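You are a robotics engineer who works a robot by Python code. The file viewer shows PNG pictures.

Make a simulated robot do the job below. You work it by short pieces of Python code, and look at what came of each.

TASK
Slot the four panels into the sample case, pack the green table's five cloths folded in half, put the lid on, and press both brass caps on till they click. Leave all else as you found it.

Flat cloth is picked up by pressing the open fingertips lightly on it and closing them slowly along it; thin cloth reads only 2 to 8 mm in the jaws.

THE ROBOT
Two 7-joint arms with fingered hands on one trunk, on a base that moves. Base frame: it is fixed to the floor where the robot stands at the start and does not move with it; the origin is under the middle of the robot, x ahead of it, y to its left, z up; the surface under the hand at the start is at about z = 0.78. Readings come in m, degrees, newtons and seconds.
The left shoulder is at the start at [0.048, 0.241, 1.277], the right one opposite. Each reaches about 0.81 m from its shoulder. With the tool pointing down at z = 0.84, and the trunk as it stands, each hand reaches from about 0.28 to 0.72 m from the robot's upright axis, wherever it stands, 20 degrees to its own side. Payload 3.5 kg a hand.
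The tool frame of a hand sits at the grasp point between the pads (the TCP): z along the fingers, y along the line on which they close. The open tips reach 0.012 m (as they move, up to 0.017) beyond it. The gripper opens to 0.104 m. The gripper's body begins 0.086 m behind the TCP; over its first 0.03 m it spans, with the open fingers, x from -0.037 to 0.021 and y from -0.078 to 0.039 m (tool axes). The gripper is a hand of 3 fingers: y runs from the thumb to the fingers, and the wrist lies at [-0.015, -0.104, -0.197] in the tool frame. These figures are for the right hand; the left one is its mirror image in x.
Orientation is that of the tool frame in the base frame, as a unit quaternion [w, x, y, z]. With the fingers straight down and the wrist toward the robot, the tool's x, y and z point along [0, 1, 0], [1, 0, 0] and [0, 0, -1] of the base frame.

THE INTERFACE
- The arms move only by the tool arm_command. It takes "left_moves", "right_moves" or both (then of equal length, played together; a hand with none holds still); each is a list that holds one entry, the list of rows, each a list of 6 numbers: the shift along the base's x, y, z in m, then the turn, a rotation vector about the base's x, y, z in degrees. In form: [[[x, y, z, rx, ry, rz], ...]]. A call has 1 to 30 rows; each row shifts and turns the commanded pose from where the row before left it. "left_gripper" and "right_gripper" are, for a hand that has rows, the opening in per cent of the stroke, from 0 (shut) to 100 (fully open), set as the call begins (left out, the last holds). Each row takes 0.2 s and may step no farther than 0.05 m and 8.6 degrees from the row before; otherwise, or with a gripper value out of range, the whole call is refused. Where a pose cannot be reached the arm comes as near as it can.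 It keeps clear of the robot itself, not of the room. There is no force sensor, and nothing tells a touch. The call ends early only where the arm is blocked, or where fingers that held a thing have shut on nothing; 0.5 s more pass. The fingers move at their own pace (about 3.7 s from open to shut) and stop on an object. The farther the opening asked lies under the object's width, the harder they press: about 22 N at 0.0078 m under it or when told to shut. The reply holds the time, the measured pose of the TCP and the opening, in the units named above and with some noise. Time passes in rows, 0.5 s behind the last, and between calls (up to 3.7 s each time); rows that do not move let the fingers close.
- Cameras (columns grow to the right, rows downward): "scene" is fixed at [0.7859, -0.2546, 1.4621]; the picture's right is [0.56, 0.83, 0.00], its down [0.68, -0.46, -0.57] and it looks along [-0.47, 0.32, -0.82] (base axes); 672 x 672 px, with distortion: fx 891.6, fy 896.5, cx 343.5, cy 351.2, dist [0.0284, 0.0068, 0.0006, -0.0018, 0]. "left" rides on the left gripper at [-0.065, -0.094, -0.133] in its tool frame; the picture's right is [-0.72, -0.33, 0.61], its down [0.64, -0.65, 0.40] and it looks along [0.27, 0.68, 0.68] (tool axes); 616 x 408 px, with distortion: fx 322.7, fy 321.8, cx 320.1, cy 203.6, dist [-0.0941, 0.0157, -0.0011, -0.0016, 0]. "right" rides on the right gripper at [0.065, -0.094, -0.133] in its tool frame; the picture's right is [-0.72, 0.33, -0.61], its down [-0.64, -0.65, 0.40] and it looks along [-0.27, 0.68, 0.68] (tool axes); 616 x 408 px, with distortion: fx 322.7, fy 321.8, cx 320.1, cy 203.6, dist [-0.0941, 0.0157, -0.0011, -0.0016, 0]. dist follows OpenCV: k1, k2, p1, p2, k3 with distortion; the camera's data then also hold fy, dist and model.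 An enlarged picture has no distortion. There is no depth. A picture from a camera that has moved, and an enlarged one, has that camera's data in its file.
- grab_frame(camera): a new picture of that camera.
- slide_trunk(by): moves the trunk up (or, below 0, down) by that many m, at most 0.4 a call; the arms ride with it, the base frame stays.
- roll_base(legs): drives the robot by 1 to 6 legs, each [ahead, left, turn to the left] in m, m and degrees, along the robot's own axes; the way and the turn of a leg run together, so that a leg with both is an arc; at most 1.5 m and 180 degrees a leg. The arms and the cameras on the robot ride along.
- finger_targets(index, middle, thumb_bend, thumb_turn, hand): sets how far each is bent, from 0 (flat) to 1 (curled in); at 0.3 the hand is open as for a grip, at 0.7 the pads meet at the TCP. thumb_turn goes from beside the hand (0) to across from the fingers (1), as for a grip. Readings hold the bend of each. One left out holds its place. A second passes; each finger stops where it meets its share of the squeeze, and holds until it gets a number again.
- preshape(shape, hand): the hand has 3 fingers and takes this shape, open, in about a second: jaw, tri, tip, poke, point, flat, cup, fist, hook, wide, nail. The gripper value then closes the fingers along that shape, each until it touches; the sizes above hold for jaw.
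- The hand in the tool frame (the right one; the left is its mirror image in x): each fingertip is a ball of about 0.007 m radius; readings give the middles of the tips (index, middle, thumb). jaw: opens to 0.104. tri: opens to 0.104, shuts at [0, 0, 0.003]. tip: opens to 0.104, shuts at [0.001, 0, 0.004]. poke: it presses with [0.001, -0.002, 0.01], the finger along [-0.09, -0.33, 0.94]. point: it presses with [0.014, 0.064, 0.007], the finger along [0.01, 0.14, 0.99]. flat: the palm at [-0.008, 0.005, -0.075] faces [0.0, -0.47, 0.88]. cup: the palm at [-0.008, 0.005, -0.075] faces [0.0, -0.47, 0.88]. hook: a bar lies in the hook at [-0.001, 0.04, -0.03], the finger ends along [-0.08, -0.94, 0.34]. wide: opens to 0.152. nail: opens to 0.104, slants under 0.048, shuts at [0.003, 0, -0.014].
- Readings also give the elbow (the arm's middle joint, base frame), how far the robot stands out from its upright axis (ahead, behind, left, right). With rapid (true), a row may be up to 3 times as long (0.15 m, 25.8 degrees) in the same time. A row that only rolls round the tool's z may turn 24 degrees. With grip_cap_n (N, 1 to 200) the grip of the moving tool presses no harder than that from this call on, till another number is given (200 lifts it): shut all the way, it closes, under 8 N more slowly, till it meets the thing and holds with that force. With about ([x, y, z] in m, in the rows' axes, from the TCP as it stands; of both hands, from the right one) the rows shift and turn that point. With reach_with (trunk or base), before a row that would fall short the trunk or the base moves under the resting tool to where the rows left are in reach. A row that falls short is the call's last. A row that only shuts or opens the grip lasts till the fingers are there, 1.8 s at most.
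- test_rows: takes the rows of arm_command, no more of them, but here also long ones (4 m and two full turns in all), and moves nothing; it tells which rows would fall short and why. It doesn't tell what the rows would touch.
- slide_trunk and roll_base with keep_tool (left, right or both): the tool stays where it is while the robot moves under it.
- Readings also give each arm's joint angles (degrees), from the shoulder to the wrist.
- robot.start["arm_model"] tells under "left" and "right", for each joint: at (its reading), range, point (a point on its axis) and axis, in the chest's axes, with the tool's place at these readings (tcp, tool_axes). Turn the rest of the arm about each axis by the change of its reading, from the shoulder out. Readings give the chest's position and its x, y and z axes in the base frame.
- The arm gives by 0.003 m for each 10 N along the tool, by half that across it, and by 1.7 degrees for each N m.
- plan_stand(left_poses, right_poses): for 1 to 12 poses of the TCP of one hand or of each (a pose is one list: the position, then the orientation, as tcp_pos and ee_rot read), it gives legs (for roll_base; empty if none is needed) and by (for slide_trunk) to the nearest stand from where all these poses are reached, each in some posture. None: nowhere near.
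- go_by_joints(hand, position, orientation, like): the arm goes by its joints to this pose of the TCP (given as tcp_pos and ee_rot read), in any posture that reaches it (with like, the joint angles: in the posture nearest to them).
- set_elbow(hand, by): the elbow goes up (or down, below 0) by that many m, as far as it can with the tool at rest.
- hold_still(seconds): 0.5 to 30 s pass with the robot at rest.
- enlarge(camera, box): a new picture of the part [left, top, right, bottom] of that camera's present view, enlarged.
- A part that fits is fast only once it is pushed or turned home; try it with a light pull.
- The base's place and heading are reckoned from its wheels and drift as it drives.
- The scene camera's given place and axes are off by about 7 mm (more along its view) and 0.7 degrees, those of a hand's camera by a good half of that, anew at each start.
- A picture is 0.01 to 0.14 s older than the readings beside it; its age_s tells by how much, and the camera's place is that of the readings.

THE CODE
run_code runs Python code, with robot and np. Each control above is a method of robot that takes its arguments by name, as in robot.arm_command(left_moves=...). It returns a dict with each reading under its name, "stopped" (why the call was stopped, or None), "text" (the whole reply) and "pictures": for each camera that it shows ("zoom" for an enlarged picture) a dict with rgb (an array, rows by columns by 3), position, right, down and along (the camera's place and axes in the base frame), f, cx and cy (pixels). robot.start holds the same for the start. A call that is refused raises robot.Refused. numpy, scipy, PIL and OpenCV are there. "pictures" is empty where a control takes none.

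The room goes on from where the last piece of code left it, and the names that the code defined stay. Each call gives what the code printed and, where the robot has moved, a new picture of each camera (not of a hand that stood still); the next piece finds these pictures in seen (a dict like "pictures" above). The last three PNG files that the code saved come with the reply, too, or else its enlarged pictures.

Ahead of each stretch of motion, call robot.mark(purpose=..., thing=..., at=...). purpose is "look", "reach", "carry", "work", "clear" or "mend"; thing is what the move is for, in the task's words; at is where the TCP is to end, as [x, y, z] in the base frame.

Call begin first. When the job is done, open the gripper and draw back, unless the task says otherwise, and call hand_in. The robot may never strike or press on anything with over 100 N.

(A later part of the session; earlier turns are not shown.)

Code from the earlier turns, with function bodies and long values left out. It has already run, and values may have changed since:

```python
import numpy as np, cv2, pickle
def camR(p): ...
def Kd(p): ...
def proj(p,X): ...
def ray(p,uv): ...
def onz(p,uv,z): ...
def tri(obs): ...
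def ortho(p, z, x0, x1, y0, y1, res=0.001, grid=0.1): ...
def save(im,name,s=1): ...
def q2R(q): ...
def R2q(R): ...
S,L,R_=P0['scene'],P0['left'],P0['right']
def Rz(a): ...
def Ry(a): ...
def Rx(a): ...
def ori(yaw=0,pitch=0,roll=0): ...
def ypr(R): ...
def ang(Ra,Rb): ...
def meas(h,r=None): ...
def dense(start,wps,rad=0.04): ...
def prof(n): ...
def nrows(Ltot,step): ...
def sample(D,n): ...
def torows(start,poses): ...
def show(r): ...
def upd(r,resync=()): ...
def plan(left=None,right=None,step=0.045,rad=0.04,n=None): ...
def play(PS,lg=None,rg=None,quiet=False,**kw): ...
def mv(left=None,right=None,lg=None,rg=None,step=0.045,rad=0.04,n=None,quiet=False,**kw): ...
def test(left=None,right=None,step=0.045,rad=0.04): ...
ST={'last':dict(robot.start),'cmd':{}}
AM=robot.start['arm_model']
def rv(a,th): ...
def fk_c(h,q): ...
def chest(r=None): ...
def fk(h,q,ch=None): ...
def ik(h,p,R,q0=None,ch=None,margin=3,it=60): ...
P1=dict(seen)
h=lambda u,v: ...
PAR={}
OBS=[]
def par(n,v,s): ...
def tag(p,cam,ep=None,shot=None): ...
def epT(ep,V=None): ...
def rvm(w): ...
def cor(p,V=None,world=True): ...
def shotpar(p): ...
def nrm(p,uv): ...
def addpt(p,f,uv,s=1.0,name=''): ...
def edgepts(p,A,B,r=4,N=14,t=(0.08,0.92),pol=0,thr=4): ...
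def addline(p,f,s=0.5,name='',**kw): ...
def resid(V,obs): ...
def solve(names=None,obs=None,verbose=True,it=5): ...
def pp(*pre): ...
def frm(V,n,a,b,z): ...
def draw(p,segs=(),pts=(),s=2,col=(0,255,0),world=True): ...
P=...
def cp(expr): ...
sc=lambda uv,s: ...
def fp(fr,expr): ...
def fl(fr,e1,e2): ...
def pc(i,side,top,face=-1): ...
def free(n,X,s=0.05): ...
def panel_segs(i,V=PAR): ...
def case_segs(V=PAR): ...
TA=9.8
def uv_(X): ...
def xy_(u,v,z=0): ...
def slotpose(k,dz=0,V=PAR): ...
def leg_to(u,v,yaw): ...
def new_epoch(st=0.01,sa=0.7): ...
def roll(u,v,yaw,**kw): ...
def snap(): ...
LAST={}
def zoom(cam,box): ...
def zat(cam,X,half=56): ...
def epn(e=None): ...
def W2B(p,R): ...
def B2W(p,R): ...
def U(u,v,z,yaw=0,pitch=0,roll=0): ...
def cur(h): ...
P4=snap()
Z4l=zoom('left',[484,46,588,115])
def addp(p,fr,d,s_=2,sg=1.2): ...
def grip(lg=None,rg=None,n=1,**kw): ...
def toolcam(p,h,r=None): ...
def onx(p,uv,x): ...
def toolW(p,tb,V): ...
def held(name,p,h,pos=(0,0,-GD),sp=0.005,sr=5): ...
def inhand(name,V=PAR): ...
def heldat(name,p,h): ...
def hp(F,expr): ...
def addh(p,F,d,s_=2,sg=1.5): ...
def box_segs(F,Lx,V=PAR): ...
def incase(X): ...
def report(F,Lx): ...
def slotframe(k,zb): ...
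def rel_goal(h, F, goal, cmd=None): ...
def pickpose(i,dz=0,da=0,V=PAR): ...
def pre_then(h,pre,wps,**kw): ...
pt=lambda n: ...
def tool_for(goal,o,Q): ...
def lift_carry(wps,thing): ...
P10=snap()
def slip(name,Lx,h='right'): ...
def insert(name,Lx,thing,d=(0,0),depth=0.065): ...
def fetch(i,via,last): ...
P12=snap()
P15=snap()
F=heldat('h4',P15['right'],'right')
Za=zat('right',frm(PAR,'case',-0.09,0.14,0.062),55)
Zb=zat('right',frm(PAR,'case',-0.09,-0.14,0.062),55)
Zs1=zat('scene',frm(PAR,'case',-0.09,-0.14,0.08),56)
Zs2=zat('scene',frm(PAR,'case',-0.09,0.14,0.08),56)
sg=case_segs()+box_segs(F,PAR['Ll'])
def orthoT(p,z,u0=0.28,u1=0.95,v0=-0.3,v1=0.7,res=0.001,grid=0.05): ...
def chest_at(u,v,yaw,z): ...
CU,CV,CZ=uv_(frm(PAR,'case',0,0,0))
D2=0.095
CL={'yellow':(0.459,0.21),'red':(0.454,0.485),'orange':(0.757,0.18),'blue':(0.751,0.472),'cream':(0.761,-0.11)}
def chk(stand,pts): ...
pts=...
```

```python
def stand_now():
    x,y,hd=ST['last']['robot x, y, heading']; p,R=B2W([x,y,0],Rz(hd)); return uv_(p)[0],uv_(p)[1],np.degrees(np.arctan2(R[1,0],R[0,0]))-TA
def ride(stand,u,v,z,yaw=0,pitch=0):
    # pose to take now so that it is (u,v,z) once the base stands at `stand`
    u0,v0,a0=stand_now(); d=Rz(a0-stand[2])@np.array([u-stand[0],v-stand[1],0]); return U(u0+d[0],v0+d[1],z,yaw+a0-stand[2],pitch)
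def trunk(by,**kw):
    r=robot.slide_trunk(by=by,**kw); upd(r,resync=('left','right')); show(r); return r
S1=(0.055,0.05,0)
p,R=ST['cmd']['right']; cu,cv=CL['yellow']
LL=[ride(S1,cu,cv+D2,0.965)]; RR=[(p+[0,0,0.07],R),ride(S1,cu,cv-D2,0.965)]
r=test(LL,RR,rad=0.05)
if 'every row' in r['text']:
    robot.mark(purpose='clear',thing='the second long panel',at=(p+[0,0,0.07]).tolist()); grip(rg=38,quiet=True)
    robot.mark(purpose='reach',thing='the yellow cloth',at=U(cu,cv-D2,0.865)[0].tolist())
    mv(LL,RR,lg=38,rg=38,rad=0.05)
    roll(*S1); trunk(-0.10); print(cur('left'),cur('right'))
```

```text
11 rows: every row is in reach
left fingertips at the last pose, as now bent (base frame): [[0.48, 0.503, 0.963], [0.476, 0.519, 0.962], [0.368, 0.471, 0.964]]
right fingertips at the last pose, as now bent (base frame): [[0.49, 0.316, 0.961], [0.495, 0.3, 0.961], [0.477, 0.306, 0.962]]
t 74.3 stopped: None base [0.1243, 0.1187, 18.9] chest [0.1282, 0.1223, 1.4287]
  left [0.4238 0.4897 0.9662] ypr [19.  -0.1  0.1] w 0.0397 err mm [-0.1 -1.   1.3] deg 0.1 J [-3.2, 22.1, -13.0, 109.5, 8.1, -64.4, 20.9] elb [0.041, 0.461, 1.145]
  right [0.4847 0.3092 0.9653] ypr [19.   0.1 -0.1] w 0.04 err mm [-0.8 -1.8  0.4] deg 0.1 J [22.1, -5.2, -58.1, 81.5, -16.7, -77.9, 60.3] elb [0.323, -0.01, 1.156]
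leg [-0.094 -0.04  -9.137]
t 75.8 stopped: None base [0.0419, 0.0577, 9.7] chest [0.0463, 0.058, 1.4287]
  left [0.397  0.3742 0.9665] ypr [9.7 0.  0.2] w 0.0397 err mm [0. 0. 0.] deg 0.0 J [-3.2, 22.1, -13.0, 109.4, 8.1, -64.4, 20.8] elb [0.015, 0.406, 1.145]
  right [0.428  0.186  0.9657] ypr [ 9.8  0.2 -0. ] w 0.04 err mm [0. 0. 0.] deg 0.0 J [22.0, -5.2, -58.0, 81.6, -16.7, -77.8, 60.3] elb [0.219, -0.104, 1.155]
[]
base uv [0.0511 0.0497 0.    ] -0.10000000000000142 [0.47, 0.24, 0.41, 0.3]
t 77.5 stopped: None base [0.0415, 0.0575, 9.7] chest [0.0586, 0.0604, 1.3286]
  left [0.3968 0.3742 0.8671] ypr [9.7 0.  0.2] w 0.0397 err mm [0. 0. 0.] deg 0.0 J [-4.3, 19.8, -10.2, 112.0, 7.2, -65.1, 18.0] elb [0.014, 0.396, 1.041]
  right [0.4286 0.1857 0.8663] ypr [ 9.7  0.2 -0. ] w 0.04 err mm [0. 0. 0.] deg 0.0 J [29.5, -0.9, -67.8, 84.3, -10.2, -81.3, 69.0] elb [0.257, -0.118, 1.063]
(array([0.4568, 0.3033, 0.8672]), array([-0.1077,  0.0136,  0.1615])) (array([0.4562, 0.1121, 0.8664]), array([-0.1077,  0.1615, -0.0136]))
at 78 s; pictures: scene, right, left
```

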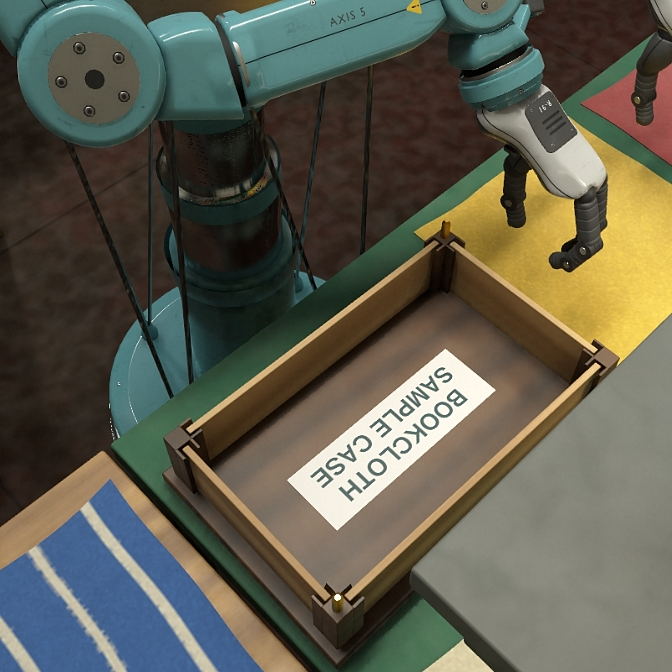

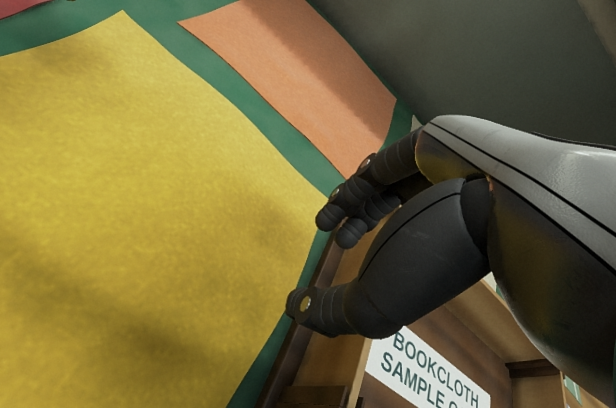

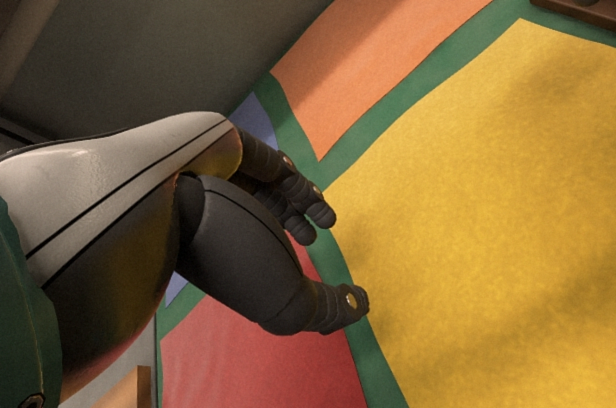

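```python
P16=snap()
par('zc',0.7845,0.004)
def corner(n,u,v):
    if n+'_u' not in PAR: par(n+'_u',u,0.02); par(n+'_v',v,0.02)
    return lambda V: xy_(V[n+'_u'],V[n+'_v'],V['zc'])
CO={'yFL':(0.585,0.335),'yFR':(0.584,0.086),'oNL':(0.625,0.307),'oNR':(0.625,0.058),'oFL':(0.882,0.306),'oFR':(0.881,0.055),'yNL':(0.329,0.337),'yNR':(0.327,0.089),'cNL':(0.629,0.018),'cNR':(0.629,-0.231),'cFL':(0.889,0.015),'cFR':(0.887,-0.233),'rFR':(0.578,0.362),'rNR':(0.323,0.363),'rFL':(0.581,0.611),'rNL':(0.325,0.611),'bNR':(0.621,0.35),'bNL':(0.622,0.596),'bFR':(0.877,0.345),'bFL':(0.877,0.594)}
CF={n:corner(n,*x) for n,x in CO.items()}
def addc(p,d,s_=1,sg=0.9):
    for n,uv in d.items(): addpt(p,CF[n],sc(uv,s_),sg,n)
addc(P4['left'],{'yFL':(355,249),'yFR':(511,123),'oNL':(358,218),'oFL':(305,126),'oNR':(503,93),'oFR':(403,32),'rFR':(342,264.5),'bNR':(337,238),'rFL':(228,352),'bNL':(228,325)})
addc(Z4l,{'oNR':(231,569)},2,1.5)
addc(P10['right'],{'yNR':(77,176),'yNL':(225,80),'rNR':(232,70),'rNL':(289,37)})
addc(P12['right'],{'oNR':(97,163),'oFR':(237,73.5),'cNL':(138,193),'cFL':(261,91.5)})
addc(S,{'yNR':(414.5,232.5),'yNL':(568.5,117),'rNR':(581,103.5)})
addc(L,{'cNL':(348.5,168),'cNR':(471.5,28.5),'cFL':(283,107),'cFR':(368,7.5),'yFR':(332,223),'yFL':(219,345),'rFR':(210,359.5),'bNR':(208,331)})
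addc(R_,{'cNL':(128.5,50),'cNR':(276.5,153),'cFR':(312,75.5),'yFR':(55,31)})
addc(P1['left'],{'cNL':(397,209),'cNR':(498,97.5),'yFR':(385,254),'yNR':(510,405),'yFL':(287,352)})
addc(P1['right'],{'cNL':(110,115),'cNR':(235,193),'cFL':(184,47),'cFR':(276,116)})
addc(P16['right'],{'yFL':(122,10),'oNL':(177,21),'oFR':(396,99)})
addc(P16['left'],{'yFR':(520,17.5),'oNL':(319,162),'oFL':(270,71.5),'rFL':(162,340),'bNL':(167,306)})
addp(P16['right'],'case',{'la0+la,lb0-lb,0':(491,396)},1,1.0)
solve(it=4); pp('zc','e2','case','left'); print({n:(round(PAR[n+'_u'],4),round(PAR[n+'_v'],4)) for n in CO})
print(ST['last']['left_fingertips'],ST['last']['right_fingertips'])
save(np.maximum(orthoT(P16['left'],PAR['zc'],0.28,0.7,0.0,0.45,0.0006),0),'a.png'); save(orthoT(P16['right'],PAR['zc'],0.28,0.7,0.0,0.45,0.0006),'b.png'); save(orthoT(S,PAR['zc'],0.28,0.7,0.0,0.45,0.0006),'c.png')
```

```text
rms 25.76 n 308
  out l9.7 yFL [-3.2  1. ]
  out l9.7 yFR [-1.9  2.7]
  out l9.7 oNR [  0.3 -36.9]
  out l9.7 oFR [ -5.6 -37.1]
  out l9.7 oNR [  -7.1 -179.5]
  out r50.2 oNR [-195.7  292. ]
  out r50.2 oFR [-70.5 149.8]
  out r50.2 cNL [-235.   273.8]
  out r50.2 cFL [-122.7  126.2]
  out lP0 cNL [ -5.7 -18.5]
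  out lP0 cNR [0.2 3.6]
  out lP0 cFL [-16.7  -7.7]
  out lP0 cFR [0.2 3.7]
  out lP0 yFR [ 2.9 -0.2]
  out rP0 cNL [28.7 -2.2]
  out rP0 yFR [5.7 7.6]
  out lP1 cNL [ -9.3 -18.5]
  out rP1 cNL [25.7 -7.7]
  out rP1 cFL [ 16.  -20.6]
  out r77.5 oFR [29.  -2.7]
  out l77.5 yFR [-0.5  4.2]
left_tx=-0.0026(0.0010), left_rx=-0.0196(0.1185), left_ty=0.0077(0.0010), left_ry=0.0553(0.0881), left_tz=-0.0030(0.0010), left_rz=0.3538(0.0760), case_x=0.4908(0.0006), case_y=-0.0104(0.0006), case_z=0.7974(0.0013), case_a=9.6871(0.0953), e2_x=0.0007(0.0011), e2_y=0.0049(0.0011), e2_z=-0.0003(0.0003), e2_a=0.2880(0.1680), zc=0.7720(0.0015)
{'yFL': (0.5956, 0.3453), 'yFR': (0.5907, 0.0848), 'oNL': (0.6366, 0.3158), 'oNR': (0.6854, 0.0143), 'oFL': (0.911, 0.3117), 'oFR': (1.0227, -0.0076), 'yNL': (0.3223, 0.3521), 'yNR': (0.3229, 0.0974), 'cNL': (0.6803, 0.0028), 'cNR': (0.6404, -0.2383), 'cFL': (0.9993, 0.0263), 'cFR': (0.9053, -0.2403), 'rFR': (0.5867, 0.3702), 'rNR': (0.3164, 0.3815), 'rFL': (0.587, 0.6272), 'rNL': (0.3184, 0.6399), 'bNR': (0.6309, 0.3589), 'bNL': (0.6324, 0.6153), 'bFR': (0.877, 0.345), 'bFL': (0.877, 0.594)}
[[-0.0059, 0.0272, 0.0037], [0.0106, 0.0274, 0.0039], [0.0003, -0.0291, 0.0027]] [[0.0059, 0.028, 0.0034], [-0.0113, 0.0261, 0.0033], [-0.0017, -0.0272, 0.0031]]
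at 78 s; pictures: a.png, b.png, c.png
```

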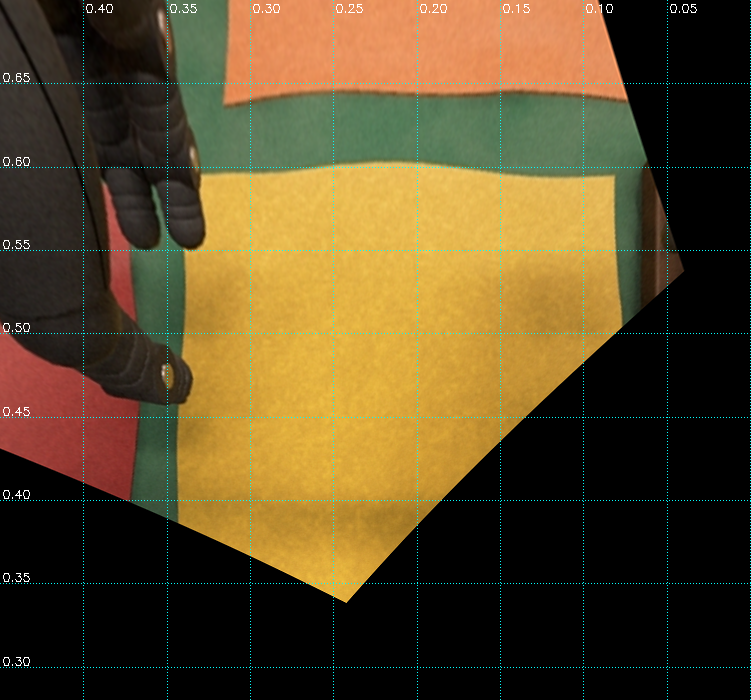

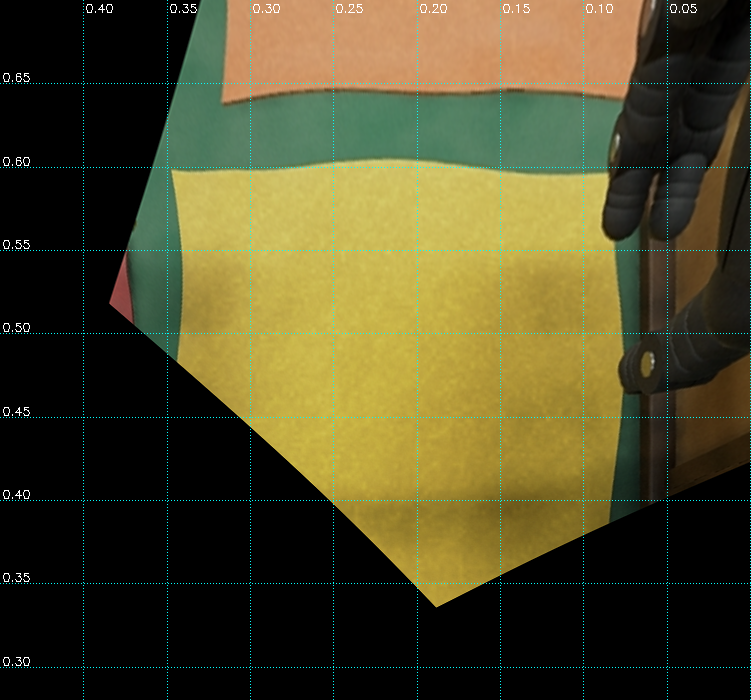

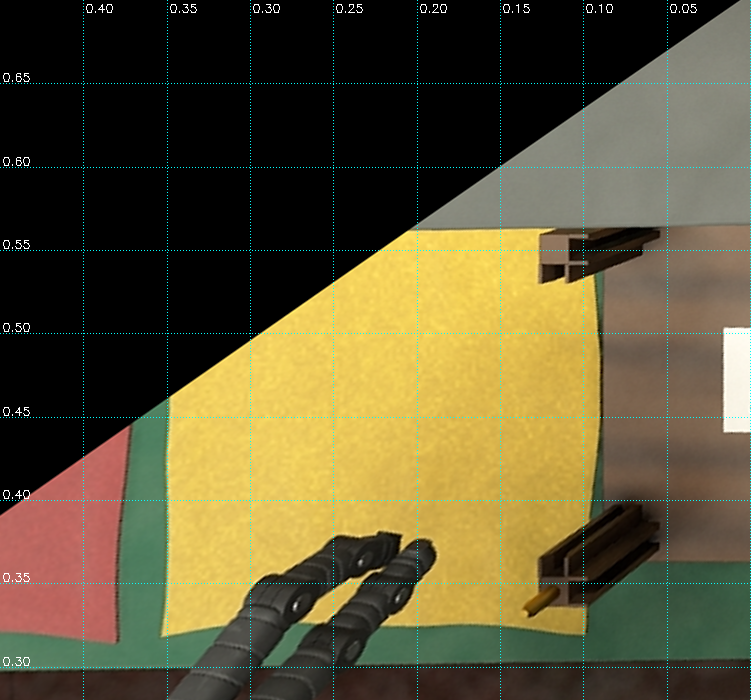

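```python
OBS[:]=[o for o in OBS if o['p'] is not P12['right']]
PAR['zc']=0.7845
for n,(u,v) in CO.items(): PAR[n+'_u']=u; PAR[n+'_v']=v
solve(it=5); pp('zc','e2','case','left'); print({n:(round(PAR[n+'_u'],4),round(PAR[n+'_v'],4)) for n in CO})
print(cur('left'),cur('right'))
save(np.hstack([orthoT(p,PAR['zc'],0.28,0.7,0.04,0.40,0.0008) for p in (P16['left'],P16['right'],S)]),'a.png')
```

```text
rms 0.55 n 304
  out lP1 yNR [-2.6 -5.1]
left_tx=-0.0027(0.0010), left_rx=0.4250(0.1126), left_ty=0.0041(0.0010), left_ry=-0.0667(0.0862), left_tz=-0.0022(0.0010), left_rz=0.1773(0.0754), case_x=0.4911(0.0006), case_y=-0.0104(0.0006), case_z=0.7964(0.0013), case_a=9.6875(0.0949), e2_x=0.0015(0.0011), e2_y=0.0026(0.0010), e2_z=0.0000(0.0003), e2_a=0.2033(0.1618), zc=0.7829(0.0014)
{'yFL': (0.5857, 0.3365), 'yFR': (0.5837, 0.0859), 'oNL': (0.6251, 0.3088), 'oNR': (0.6252, 0.0585), 'oFL': (0.8853, 0.3052), 'oFR': (0.8823, 0.0563), 'yNL': (0.3283, 0.3383), 'yNR': (0.3265, 0.0917), 'cNL': (0.6296, 0.0173), 'cNR': (0.6304, -0.2319), 'cFL': (0.8888, 0.0148), 'cFR': (0.8865, -0.2346), 'rFR': (0.5786, 0.3622), 'rNR': (0.3228, 0.3673), 'rFL': (0.5802, 0.61), 'rNL': (0.3232, 0.6139), 'bNR': (0.6211, 0.3511), 'bNL': (0.6235, 0.5981), 'bFR': (0.877, 0.345), 'bFL': (0.877, 0.594)}
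(array([0.4556, 0.3033, 0.8671]), array([0.0584, 0.0136, 0.1615])) (array([0.4555, 0.1121, 0.8663]), array([ 0.0585,  0.1615, -0.0136]))
at 78 s; pictures: a.png
```

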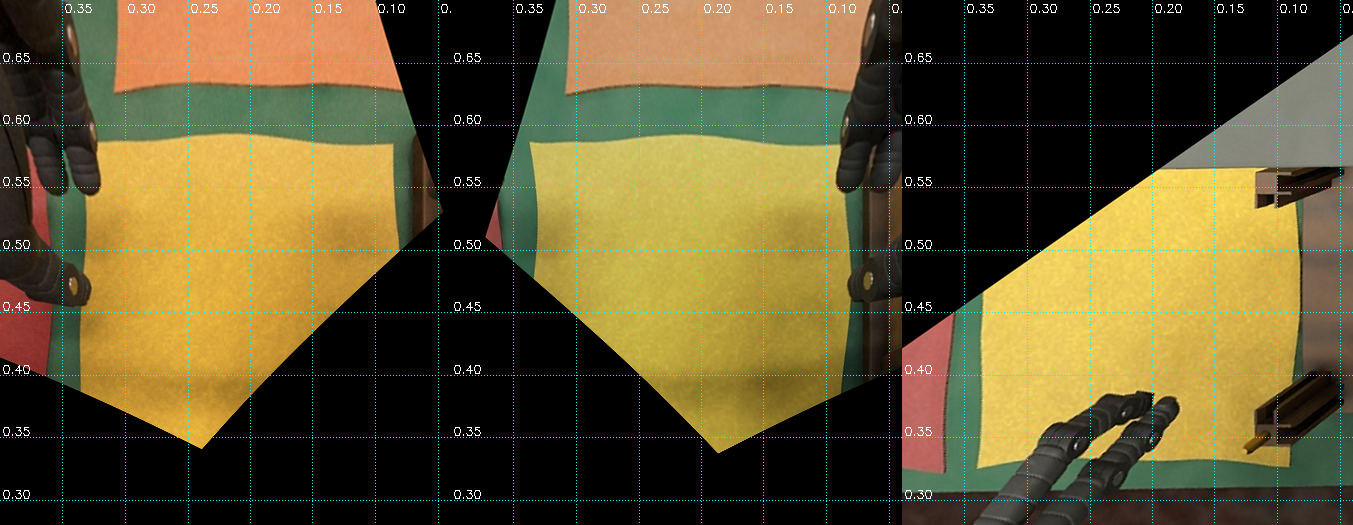

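```python
def both(u,v,z,pitch=0,d=None,yaw=0):
    d=D2 if d is None else d; o=Rz(yaw)@np.array([0,d,0])
    return U(u+o[0],v+o[1],z,yaw,pitch),U(u-o[0],v-o[1],z,yaw,pitch)
def mv2(pts,**kw):
    W=[both(*p) for p in pts]; return mv([w[0] for w in W],[w[1] for w in W],**kw)
def test2(pts,**kw):
    W=[both(*p) for p in pts]; return 'every row' in test([w[0] for w in W],[w[1] for w in W],**kw)['text']
def rows2(pts):
    W=[both(*p) for p in pts]; return {'left':[w[0] for w in W],'right':[w[1] for w in W]}
cu,cv=0.459,0.211
robot.mark(purpose='reach',thing='the yellow cloth',at=both(cu,cv,0.791)[1][0].tolist())
r=play(rows2([(cu,cv,z) for z in (0.853,0.828,0.808,0.797,0.791)])); print(r['left_fingertips'],r['right_fingertips'])
```

```text
t 79.0 stopped: None base [0.0416, 0.0575, 9.7] chest [0.0586, 0.0601, 1.3285]
  left [0.4017 0.3777 0.7919] ypr [9.7 0.3 0.2] w 0.0397 err mm [2.  0.2 0.9] deg 0.3 J [-3.4, 17.3, -12.0, 95.7, 5.0, -49.8, 17.2] elb [0.02, 0.383, 1.036]
  right [0.4316 0.1913 0.7924] ypr [ 9.8  0.2 -0. ] w 0.0403 err mm [0.2 1.2 1.4] deg 0.3 J [35.9, -3.1, -82.0, 65.5, -4.9, -68.1, 83.8] elb [0.276, -0.101, 1.078]
[[-0.0059, 0.0272, 0.0037], [0.0106, 0.0274, 0.0039], [0.0003, -0.0291, 0.0027]] [[0.0056, 0.0269, 0.0041], [-0.0113, 0.0261, 0.0033], [-0.0005, -0.0274, 0.0026]]
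at 79 s; pictures: scene, right, left
```

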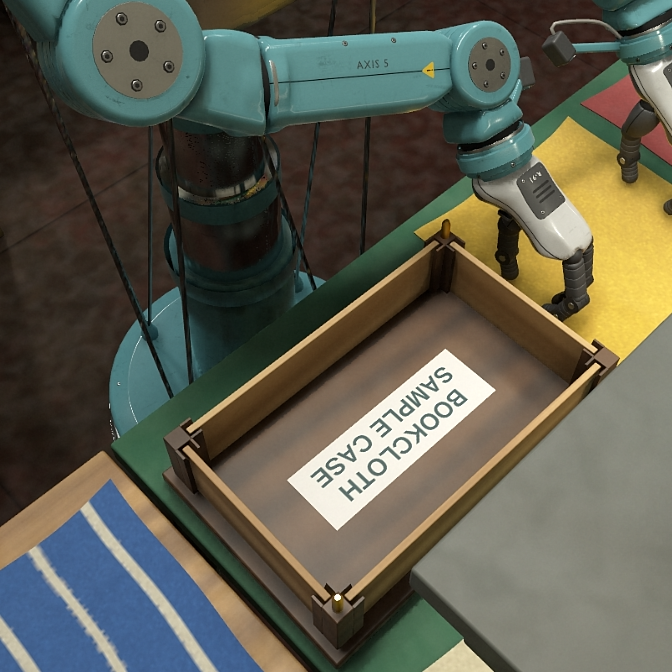

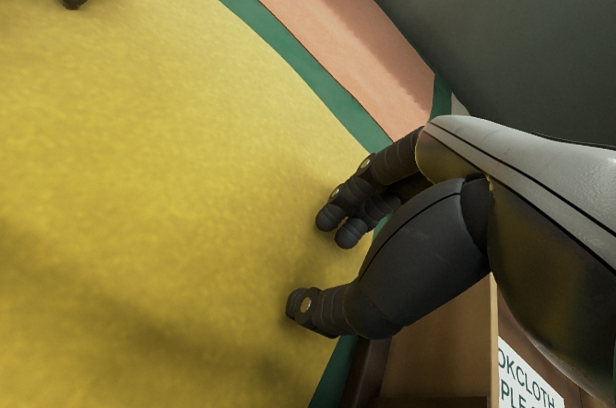

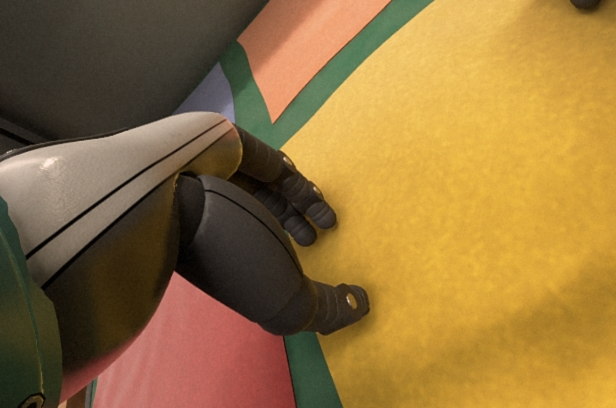

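```python
robot.mark(purpose='work',thing='the yellow cloth',at=both(cu,cv,0.789)[1][0].tolist())
r=play(rows2([(cu,cv,0.7888)])); print(r['left_fingertips'],r['right_fingertips'])
```

```text
t 79.6 stopped: None base [0.0415, 0.0575, 9.7] chest [0.058, 0.0598, 1.3285]
  left [0.4014 0.3775 0.7915] ypr [9.7 0.4 0.2] w 0.0406 err mm [1.7 0.  2.7] deg 0.5 J [-3.4, 17.2, -12.0, 95.6, 4.8, -49.5, 17.2] elb [0.02, 0.383, 1.036]
  right [0.4316 0.1913 0.7927] ypr [9.8 0.1 0.1] w 0.0387 err mm [0.2 1.2 3.9] deg 0.2 J [37.2, -3.0, -83.9, 65.5, -3.2, -68.1, 85.1] elb [0.281, -0.101, 1.082]
[[-0.0059, 0.0272, 0.0037], [0.0106, 0.0274, 0.0039], [0.0003, -0.0291, 0.0027]] [[0.0055, 0.0264, 0.0038], [-0.0111, 0.0274, 0.0042], [-0.0018, -0.027, 0.0032]]
at 80 s; pictures: scene
```

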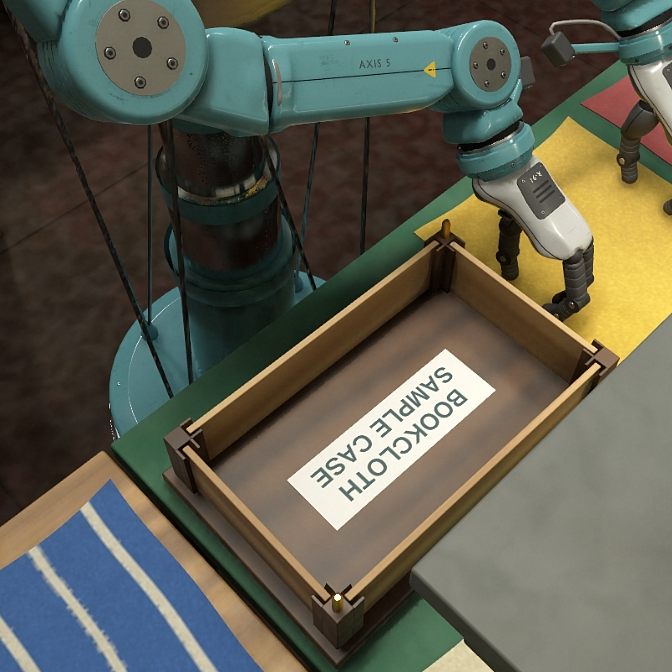

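```python
r=grip(lg=0,rg=0); print(r['left_fingertips'],r['right_fingertips'])
```

```text
t 81.9 stopped: None base [0.0416, 0.0574, 9.7] chest [0.058, 0.0595, 1.3284]
  left [0.401  0.3751 0.7904] ypr [ 9.7  0.2 -0. ] w 0.0087 err mm [ 1.3 -2.4  1.6] deg 0.2 J [-3.4, 17.2, -12.1, 95.4, 5.1, -49.6, 17.2] elb [0.02, 0.382, 1.036]
  right [0.4315 0.1916 0.7926] ypr [9.8 0.4 0.2] w 0.0102 err mm [0.1 1.5 3.8] deg 0.5 J [37.1, -3.0, -84.0, 65.5, -3.7, -67.9, 85.5] elb [0.281, -0.101, 1.081]
[[-0.0041, 0.0095, 0.0011], [0.0113, 0.0007, -0.0004], [-0.0015, 0.0013, -0.0016]] [[0.0071, 0.0042, 0.0025], [-0.0112, 0.0101, 0.0013], [0.0004, -0.0053, -0.0004]]
at 82 s; pictures: scene, right, left
```

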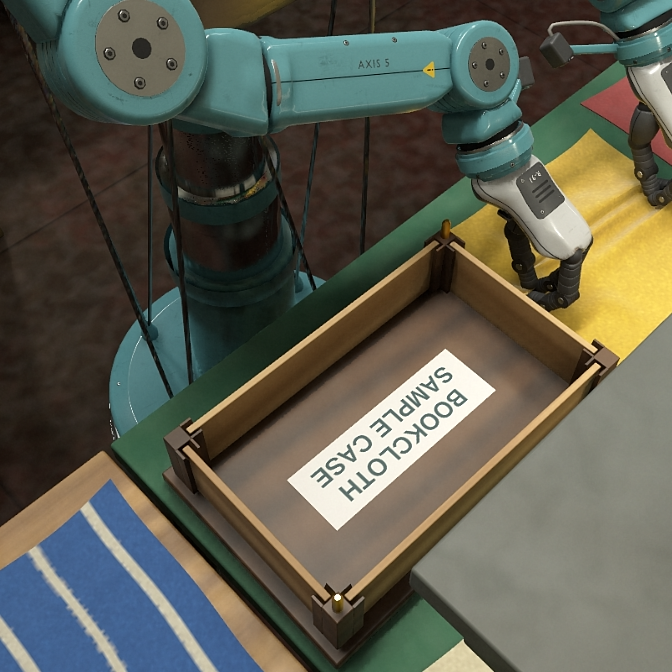

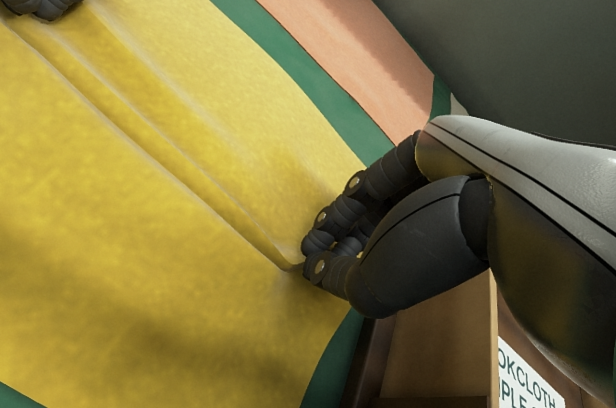

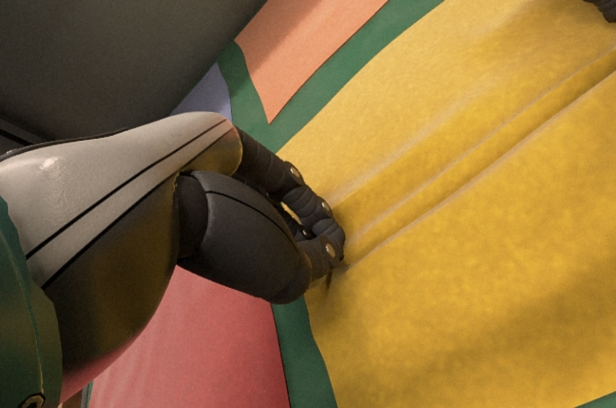

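```python
P17=snap()
z1=zoom('right',[255,190,385,310]); z2=zoom('left',[270,180,400,310]); z3=zoom('scene',[560,110,672,260])
g=lambda z:np.clip((z['rgb']/255.)**0.75*255,0,255)
save(g(z1),'a.png',1.6); save(g(z2),'b.png',1.6)
save(np.hstack([orthoT(p,PAR['zc'],0.28,0.7,0.04,0.40,0.0008) for p in (P17['left'],P17['right'],P17['scene'])]),'c.png')
print(ST['last']['left_bend'],ST['last']['right_bend'])
```

```text
[0.7, 0.72, 0.73, 1.0] [0.71, 0.7, 0.66, 1.0]
at 83 s; pictures: a.png, b.png, c.png
```

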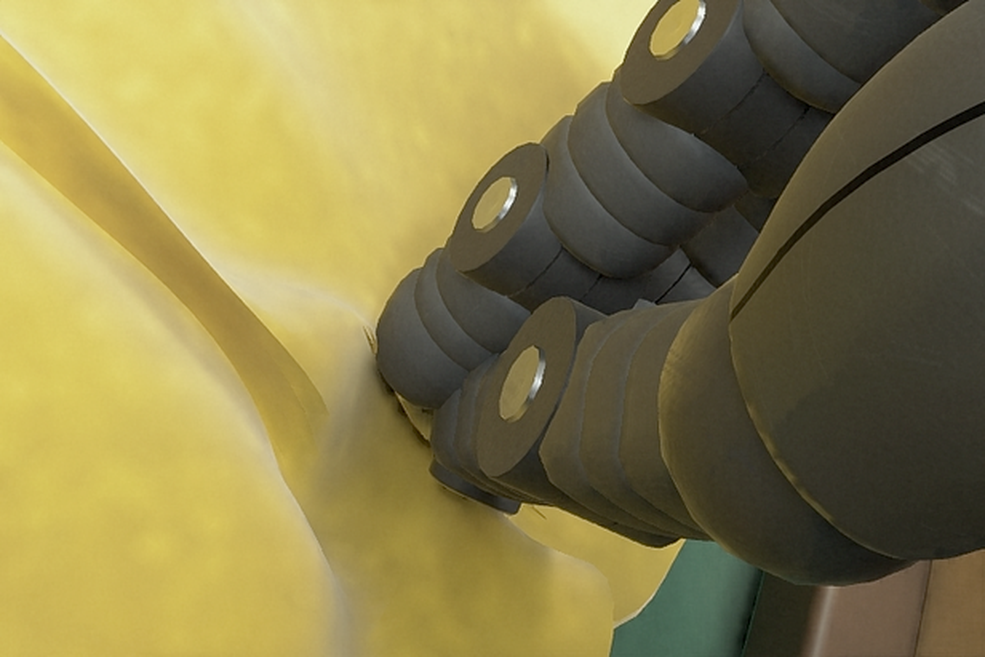

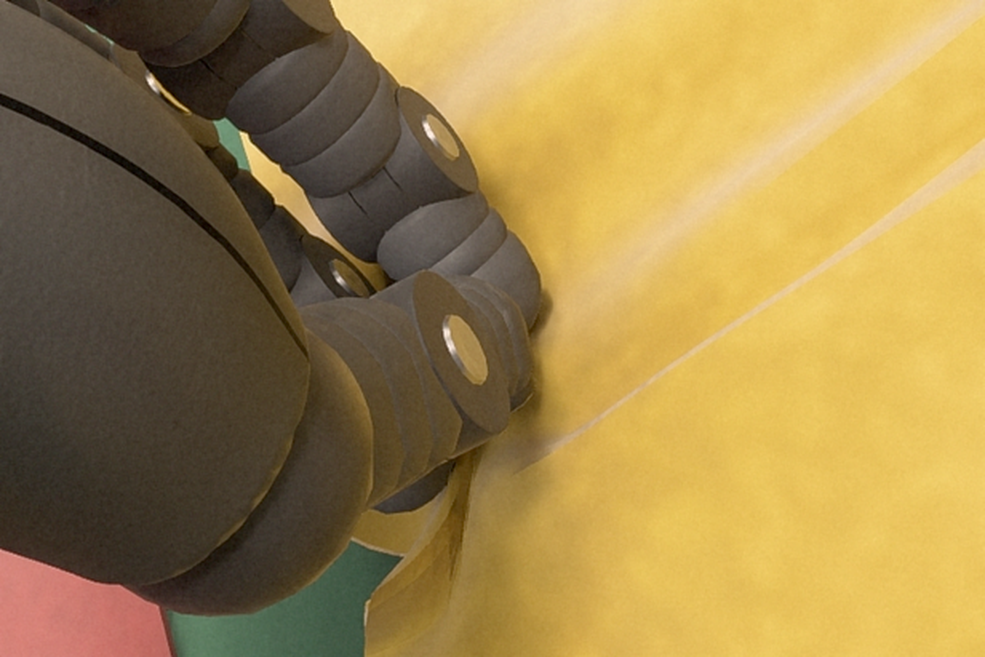

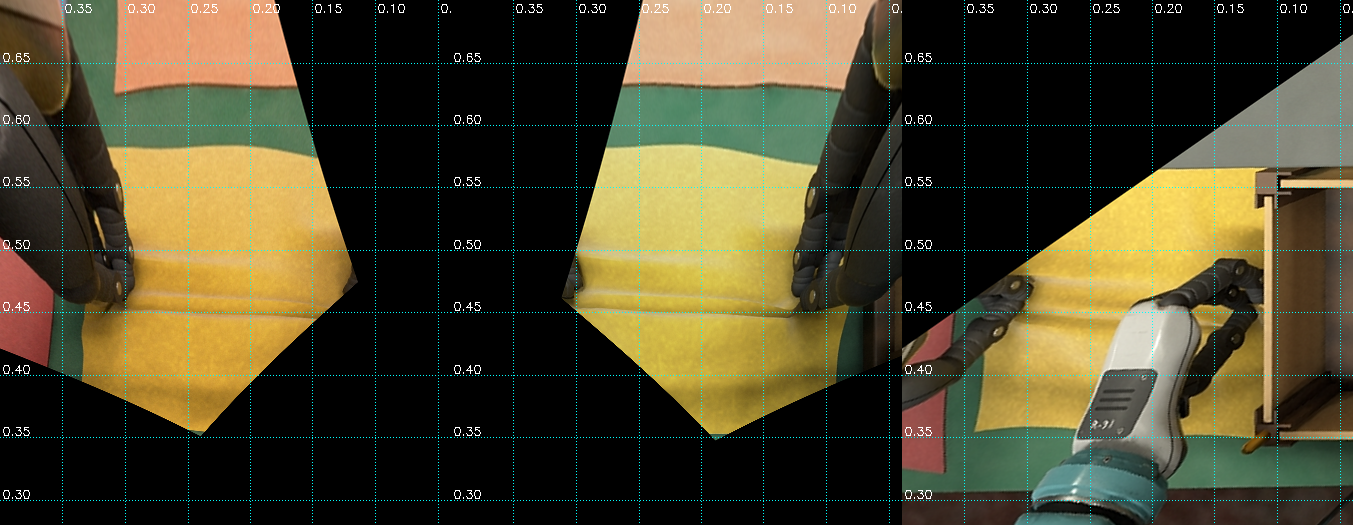

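```python
robot.mark(purpose='work',thing='the yellow cloth',at=both(cu,cv,0.835)[1][0].tolist())
r=play(rows2([(cu,cv,z) for z in (0.793,0.80,0.811,0.824,0.835)])); print(r['left_fingertips'],r['right_fingertips'])
```

```text
t 85.0 stopped: stopped in row 5 (left hand): the held thing left the tool; the commanded pose is now the measured one base [0.0416, 0.0575, 9.7] chest [0.0589, 0.0605, 1.329]
  left [0.4001 0.3778 0.8344] ypr [9.7 0.  0.2] w 0.0 err mm [ 0.4  0.3 -0.6] deg 0.2 J [-4.1, 18.9, -10.9, 105.0, 6.6, -58.4, 17.4] elb [0.015, 0.391, 1.04]
  right [0.4313 0.1903 0.8345] ypr [ 9.8  0.2 -0. ] w 0.0 err mm [-0.1  0.2 -0.5] deg 0.3 J [39.8, 0.1, -83.6, 76.3, -0.2, -76.2, 83.6] elb [0.296, -0.114, 1.089]
Traceback (most recent call last):
  File "code64", line 2, in <module>
    r=play(rows2([(cu,cv,z) for z in (0.793,0.80,0.811,0.824,0.835)])); print(r['left_fingertips'],r['right_fingertips'])
RuntimeError: stopped: stopped in row 5 (left hand): the held thing left the tool; the commanded pose is now the measured one
at 85 s; pictures: scene, right, left
```

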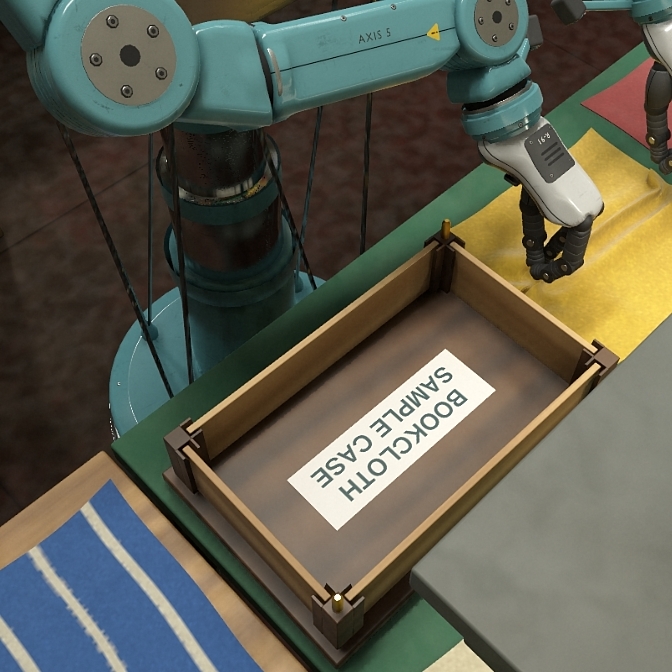

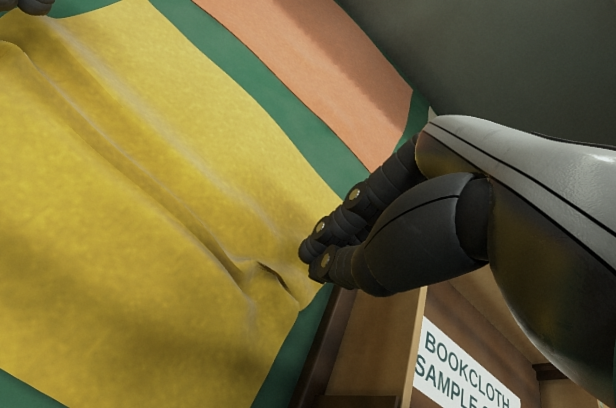

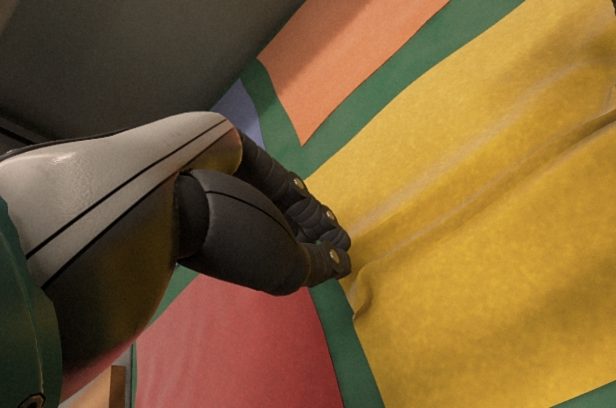

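```python
P18=snap()
z1=zoom('right',[170,200,350,340]); z2=zoom('left',[320,190,500,340]); z3=zoom('scene',[460,120,672,332])
save(z1['rgb'],'a.png',1.6); save(z2['rgb'],'b.png',1.6); save(z3['rgb'],'c.png',1.5)
print(ST['last']['left_fingertips'],ST['last']['right_fingertips'],ST['last']['left_bend'],ST['last']['right_bend'])
```

```text
[[-0.0063, 0.0081, 0.0053], [0.0113, 0.003, 0.0033], [-0.0007, -0.0044, 0.0031]] [[0.0066, 0.001, 0.0044], [-0.0114, 0.0055, 0.0053], [-0.0037, -0.0023, 0.0028]] [0.68, 0.71, 0.7, 1.0] [0.71, 0.7, 0.7, 1.0]
at 86 s; pictures: a.png, b.png, c.png
```

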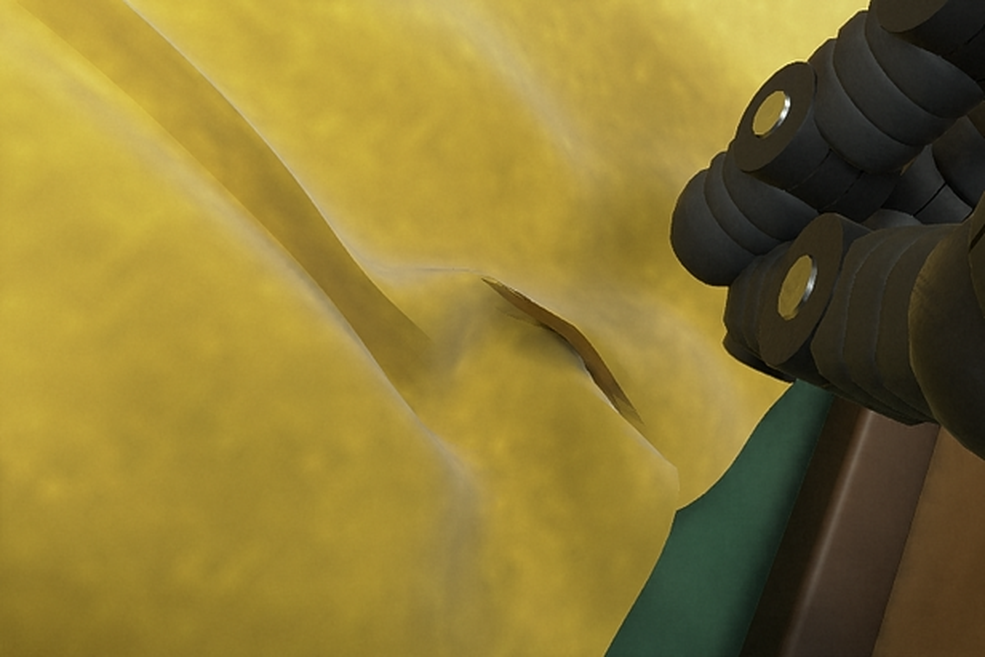

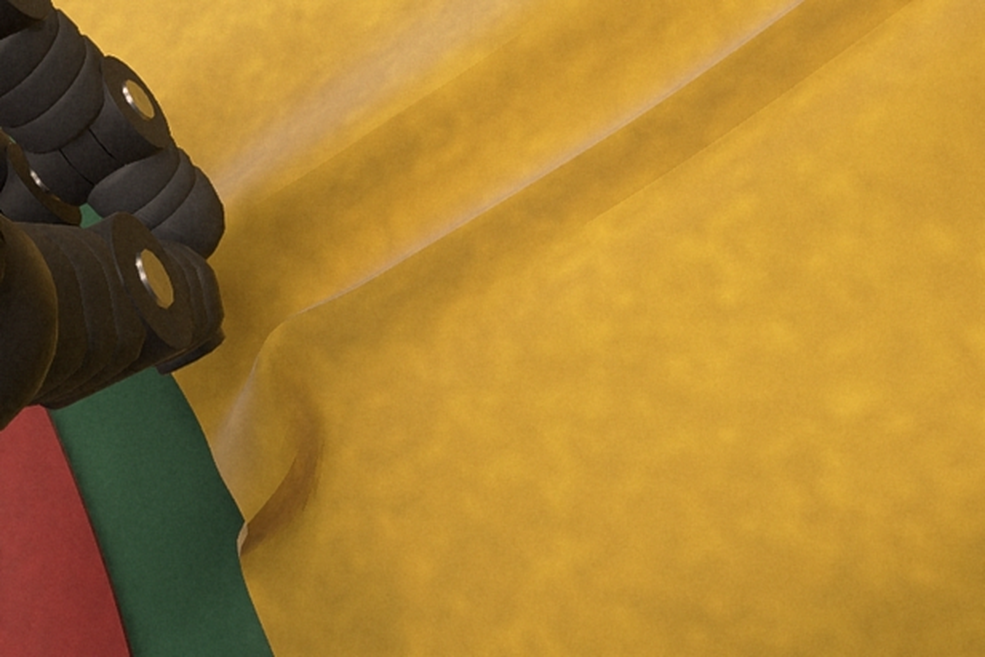

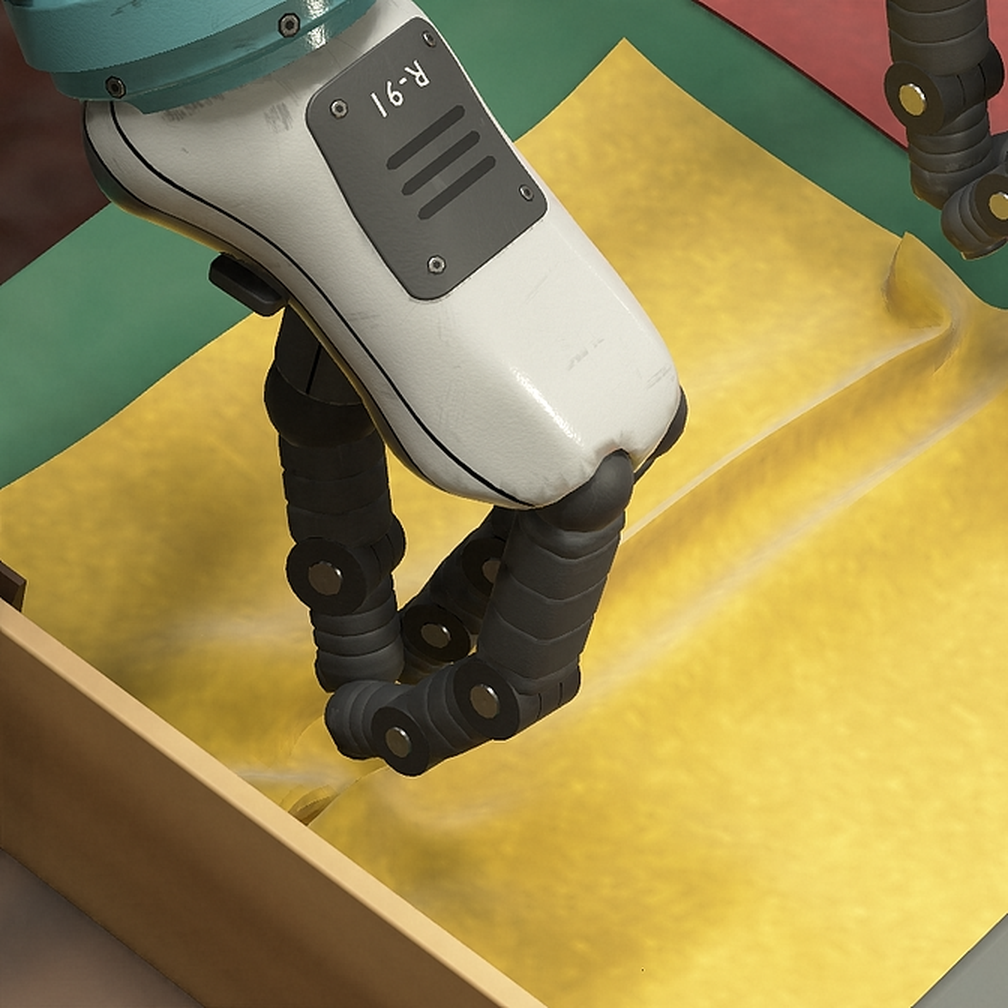

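```python
D2=0.091
def rowsLR(l,r_): return {'left':[U(*p) for p in l],'right':[U(*p) for p in r_]}
robot.mark(purpose='mend',thing='the yellow cloth',at=U(0.467,cv-D2,0.791)[0].tolist())
zs=(0.835,0.835,0.834,0.832,0.829,0.825,0.82,0.814,0.807,0.80,0.795)
fr=np.linspace(0.1,1,len(zs))
PS=rowsLR([(0.459+0.010*f,cv+0.095-0.004*f,z) for f,z in zip(fr,zs)]+[(0.469,cv+D2,0.790)],[(0.459+0.008*f,cv-0.095+0.004*f,z) for f,z in zip(fr,zs)]+[(0.467,cv-D2,0.7908)])
r=play(PS,lg=64,rg=64); print(r['left_fingertips'],r['right_fingertips'])
```

```text
t 88.6 stopped: None base [0.0415, 0.0575, 9.7] chest [0.0583, 0.0601, 1.3291]
  left [0.4102 0.3754 0.7919] ypr [9.7 0.2 0.1] w 0.0688 err mm [-0.1  0.2  1.9] deg 0.2 J [-1.7, 16.5, -12.4, 94.1, 4.7, -50.0, 17.1] elb [0.029, 0.38, 1.036]
  right [0.4387 0.1957 0.7927] ypr [9.8 0.4 0. ] w 0.067 err mm [0.1 0.3 1.9] deg 0.5 J [40.4, -4.0, -88.0, 62.9, 0.1, -66.9, 88.0] elb [0.291, -0.093, 1.092]
[[-0.0059, 0.0404, 0.0041], [0.0116, 0.0403, 0.0039], [0.0, -0.041, 0.0036]] [[0.0065, 0.0398, 0.0039], [-0.0109, 0.0409, 0.0037], [0.0002, -0.0424, 0.0034]]
at 89 s; pictures: scene, right, left
```

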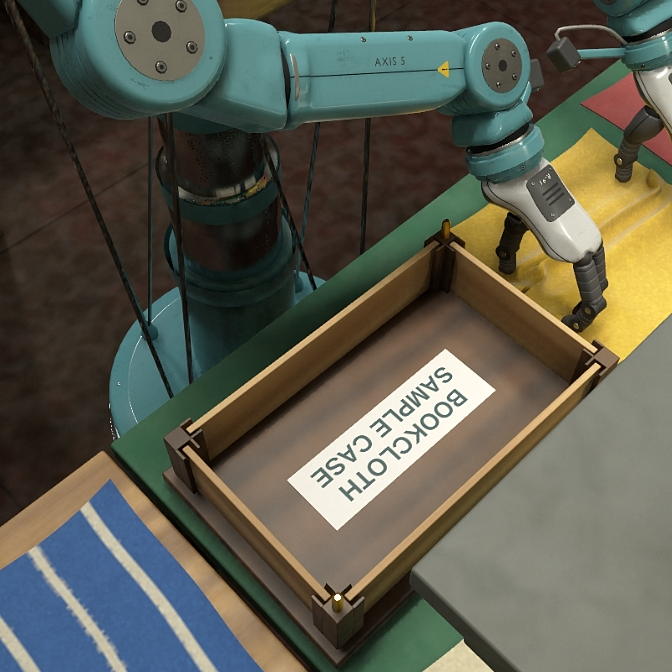

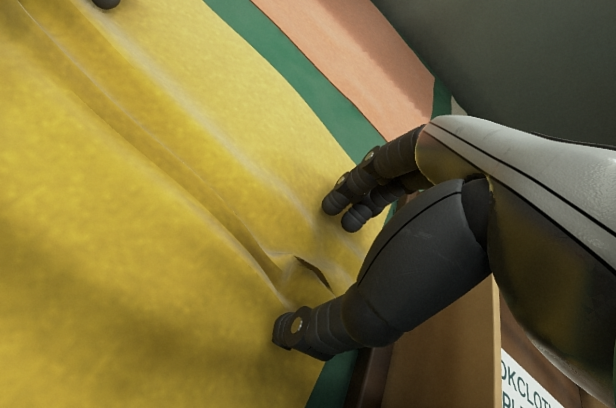

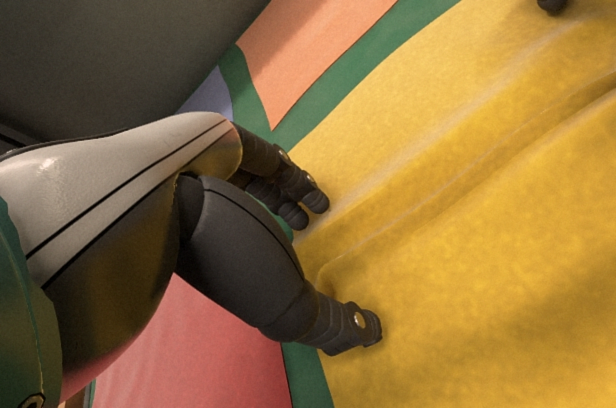

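```python
robot.mark(purpose='work',thing='the yellow cloth',at=ST['cmd']['right'][0].tolist())
r=grip(lg=28,rg=28); print(r['left_fingertips'],r['right_fingertips'])
def pics(cams=('left','right','scene')):
    out={}
    for c in cams: out[c]=tag(robot.grab_frame(camera=c)['pictures'][c],c); LAST[c]=out[c]
    return out
P=pics(); save(np.hstack([orthoT(P[c],PAR['zc'],0.28,0.7,0.04,0.40,0.0008) for c in P]),'a.png')
```

```text
t 90.9 stopped: stopped in row 1 (left hand): the held thing left the tool; the commanded pose is now the measured one base [0.0416, 0.0575, 9.7] chest [0.0585, 0.0603, 1.329]
  left [0.409  0.3749 0.7922] ypr [9.7 0.  0.2] w 0.0291 err mm [-1.3 -0.3  2.2] deg 0.2 J [-1.9, 16.6, -12.4, 94.4, 4.7, -50.4, 17.1] elb [0.028, 0.38, 1.036]
  right [0.4388 0.1955 0.7922] ypr [ 9.8  0.2 -0. ] w 0.018 err mm [0.2 0.1 1.4] deg 0.3 J [40.5, -4.0, -88.0, 62.8, 0.2, -66.8, 87.9] elb [0.291, -0.093, 1.092]
Traceback (most recent call last):
  File "code67", line 2, in <module>
    r=grip(lg=28,rg=28); print(r['left_fingertips'],r['right_fingertips'])
  File "code23", line 4, in grip
    return play(PS,lg,rg,**kw)
RuntimeError: stopped: stopped in row 1 (left hand): the held thing left the tool; the commanded pose is now the measured one
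at 91 s; pictures: scene, right, left
```

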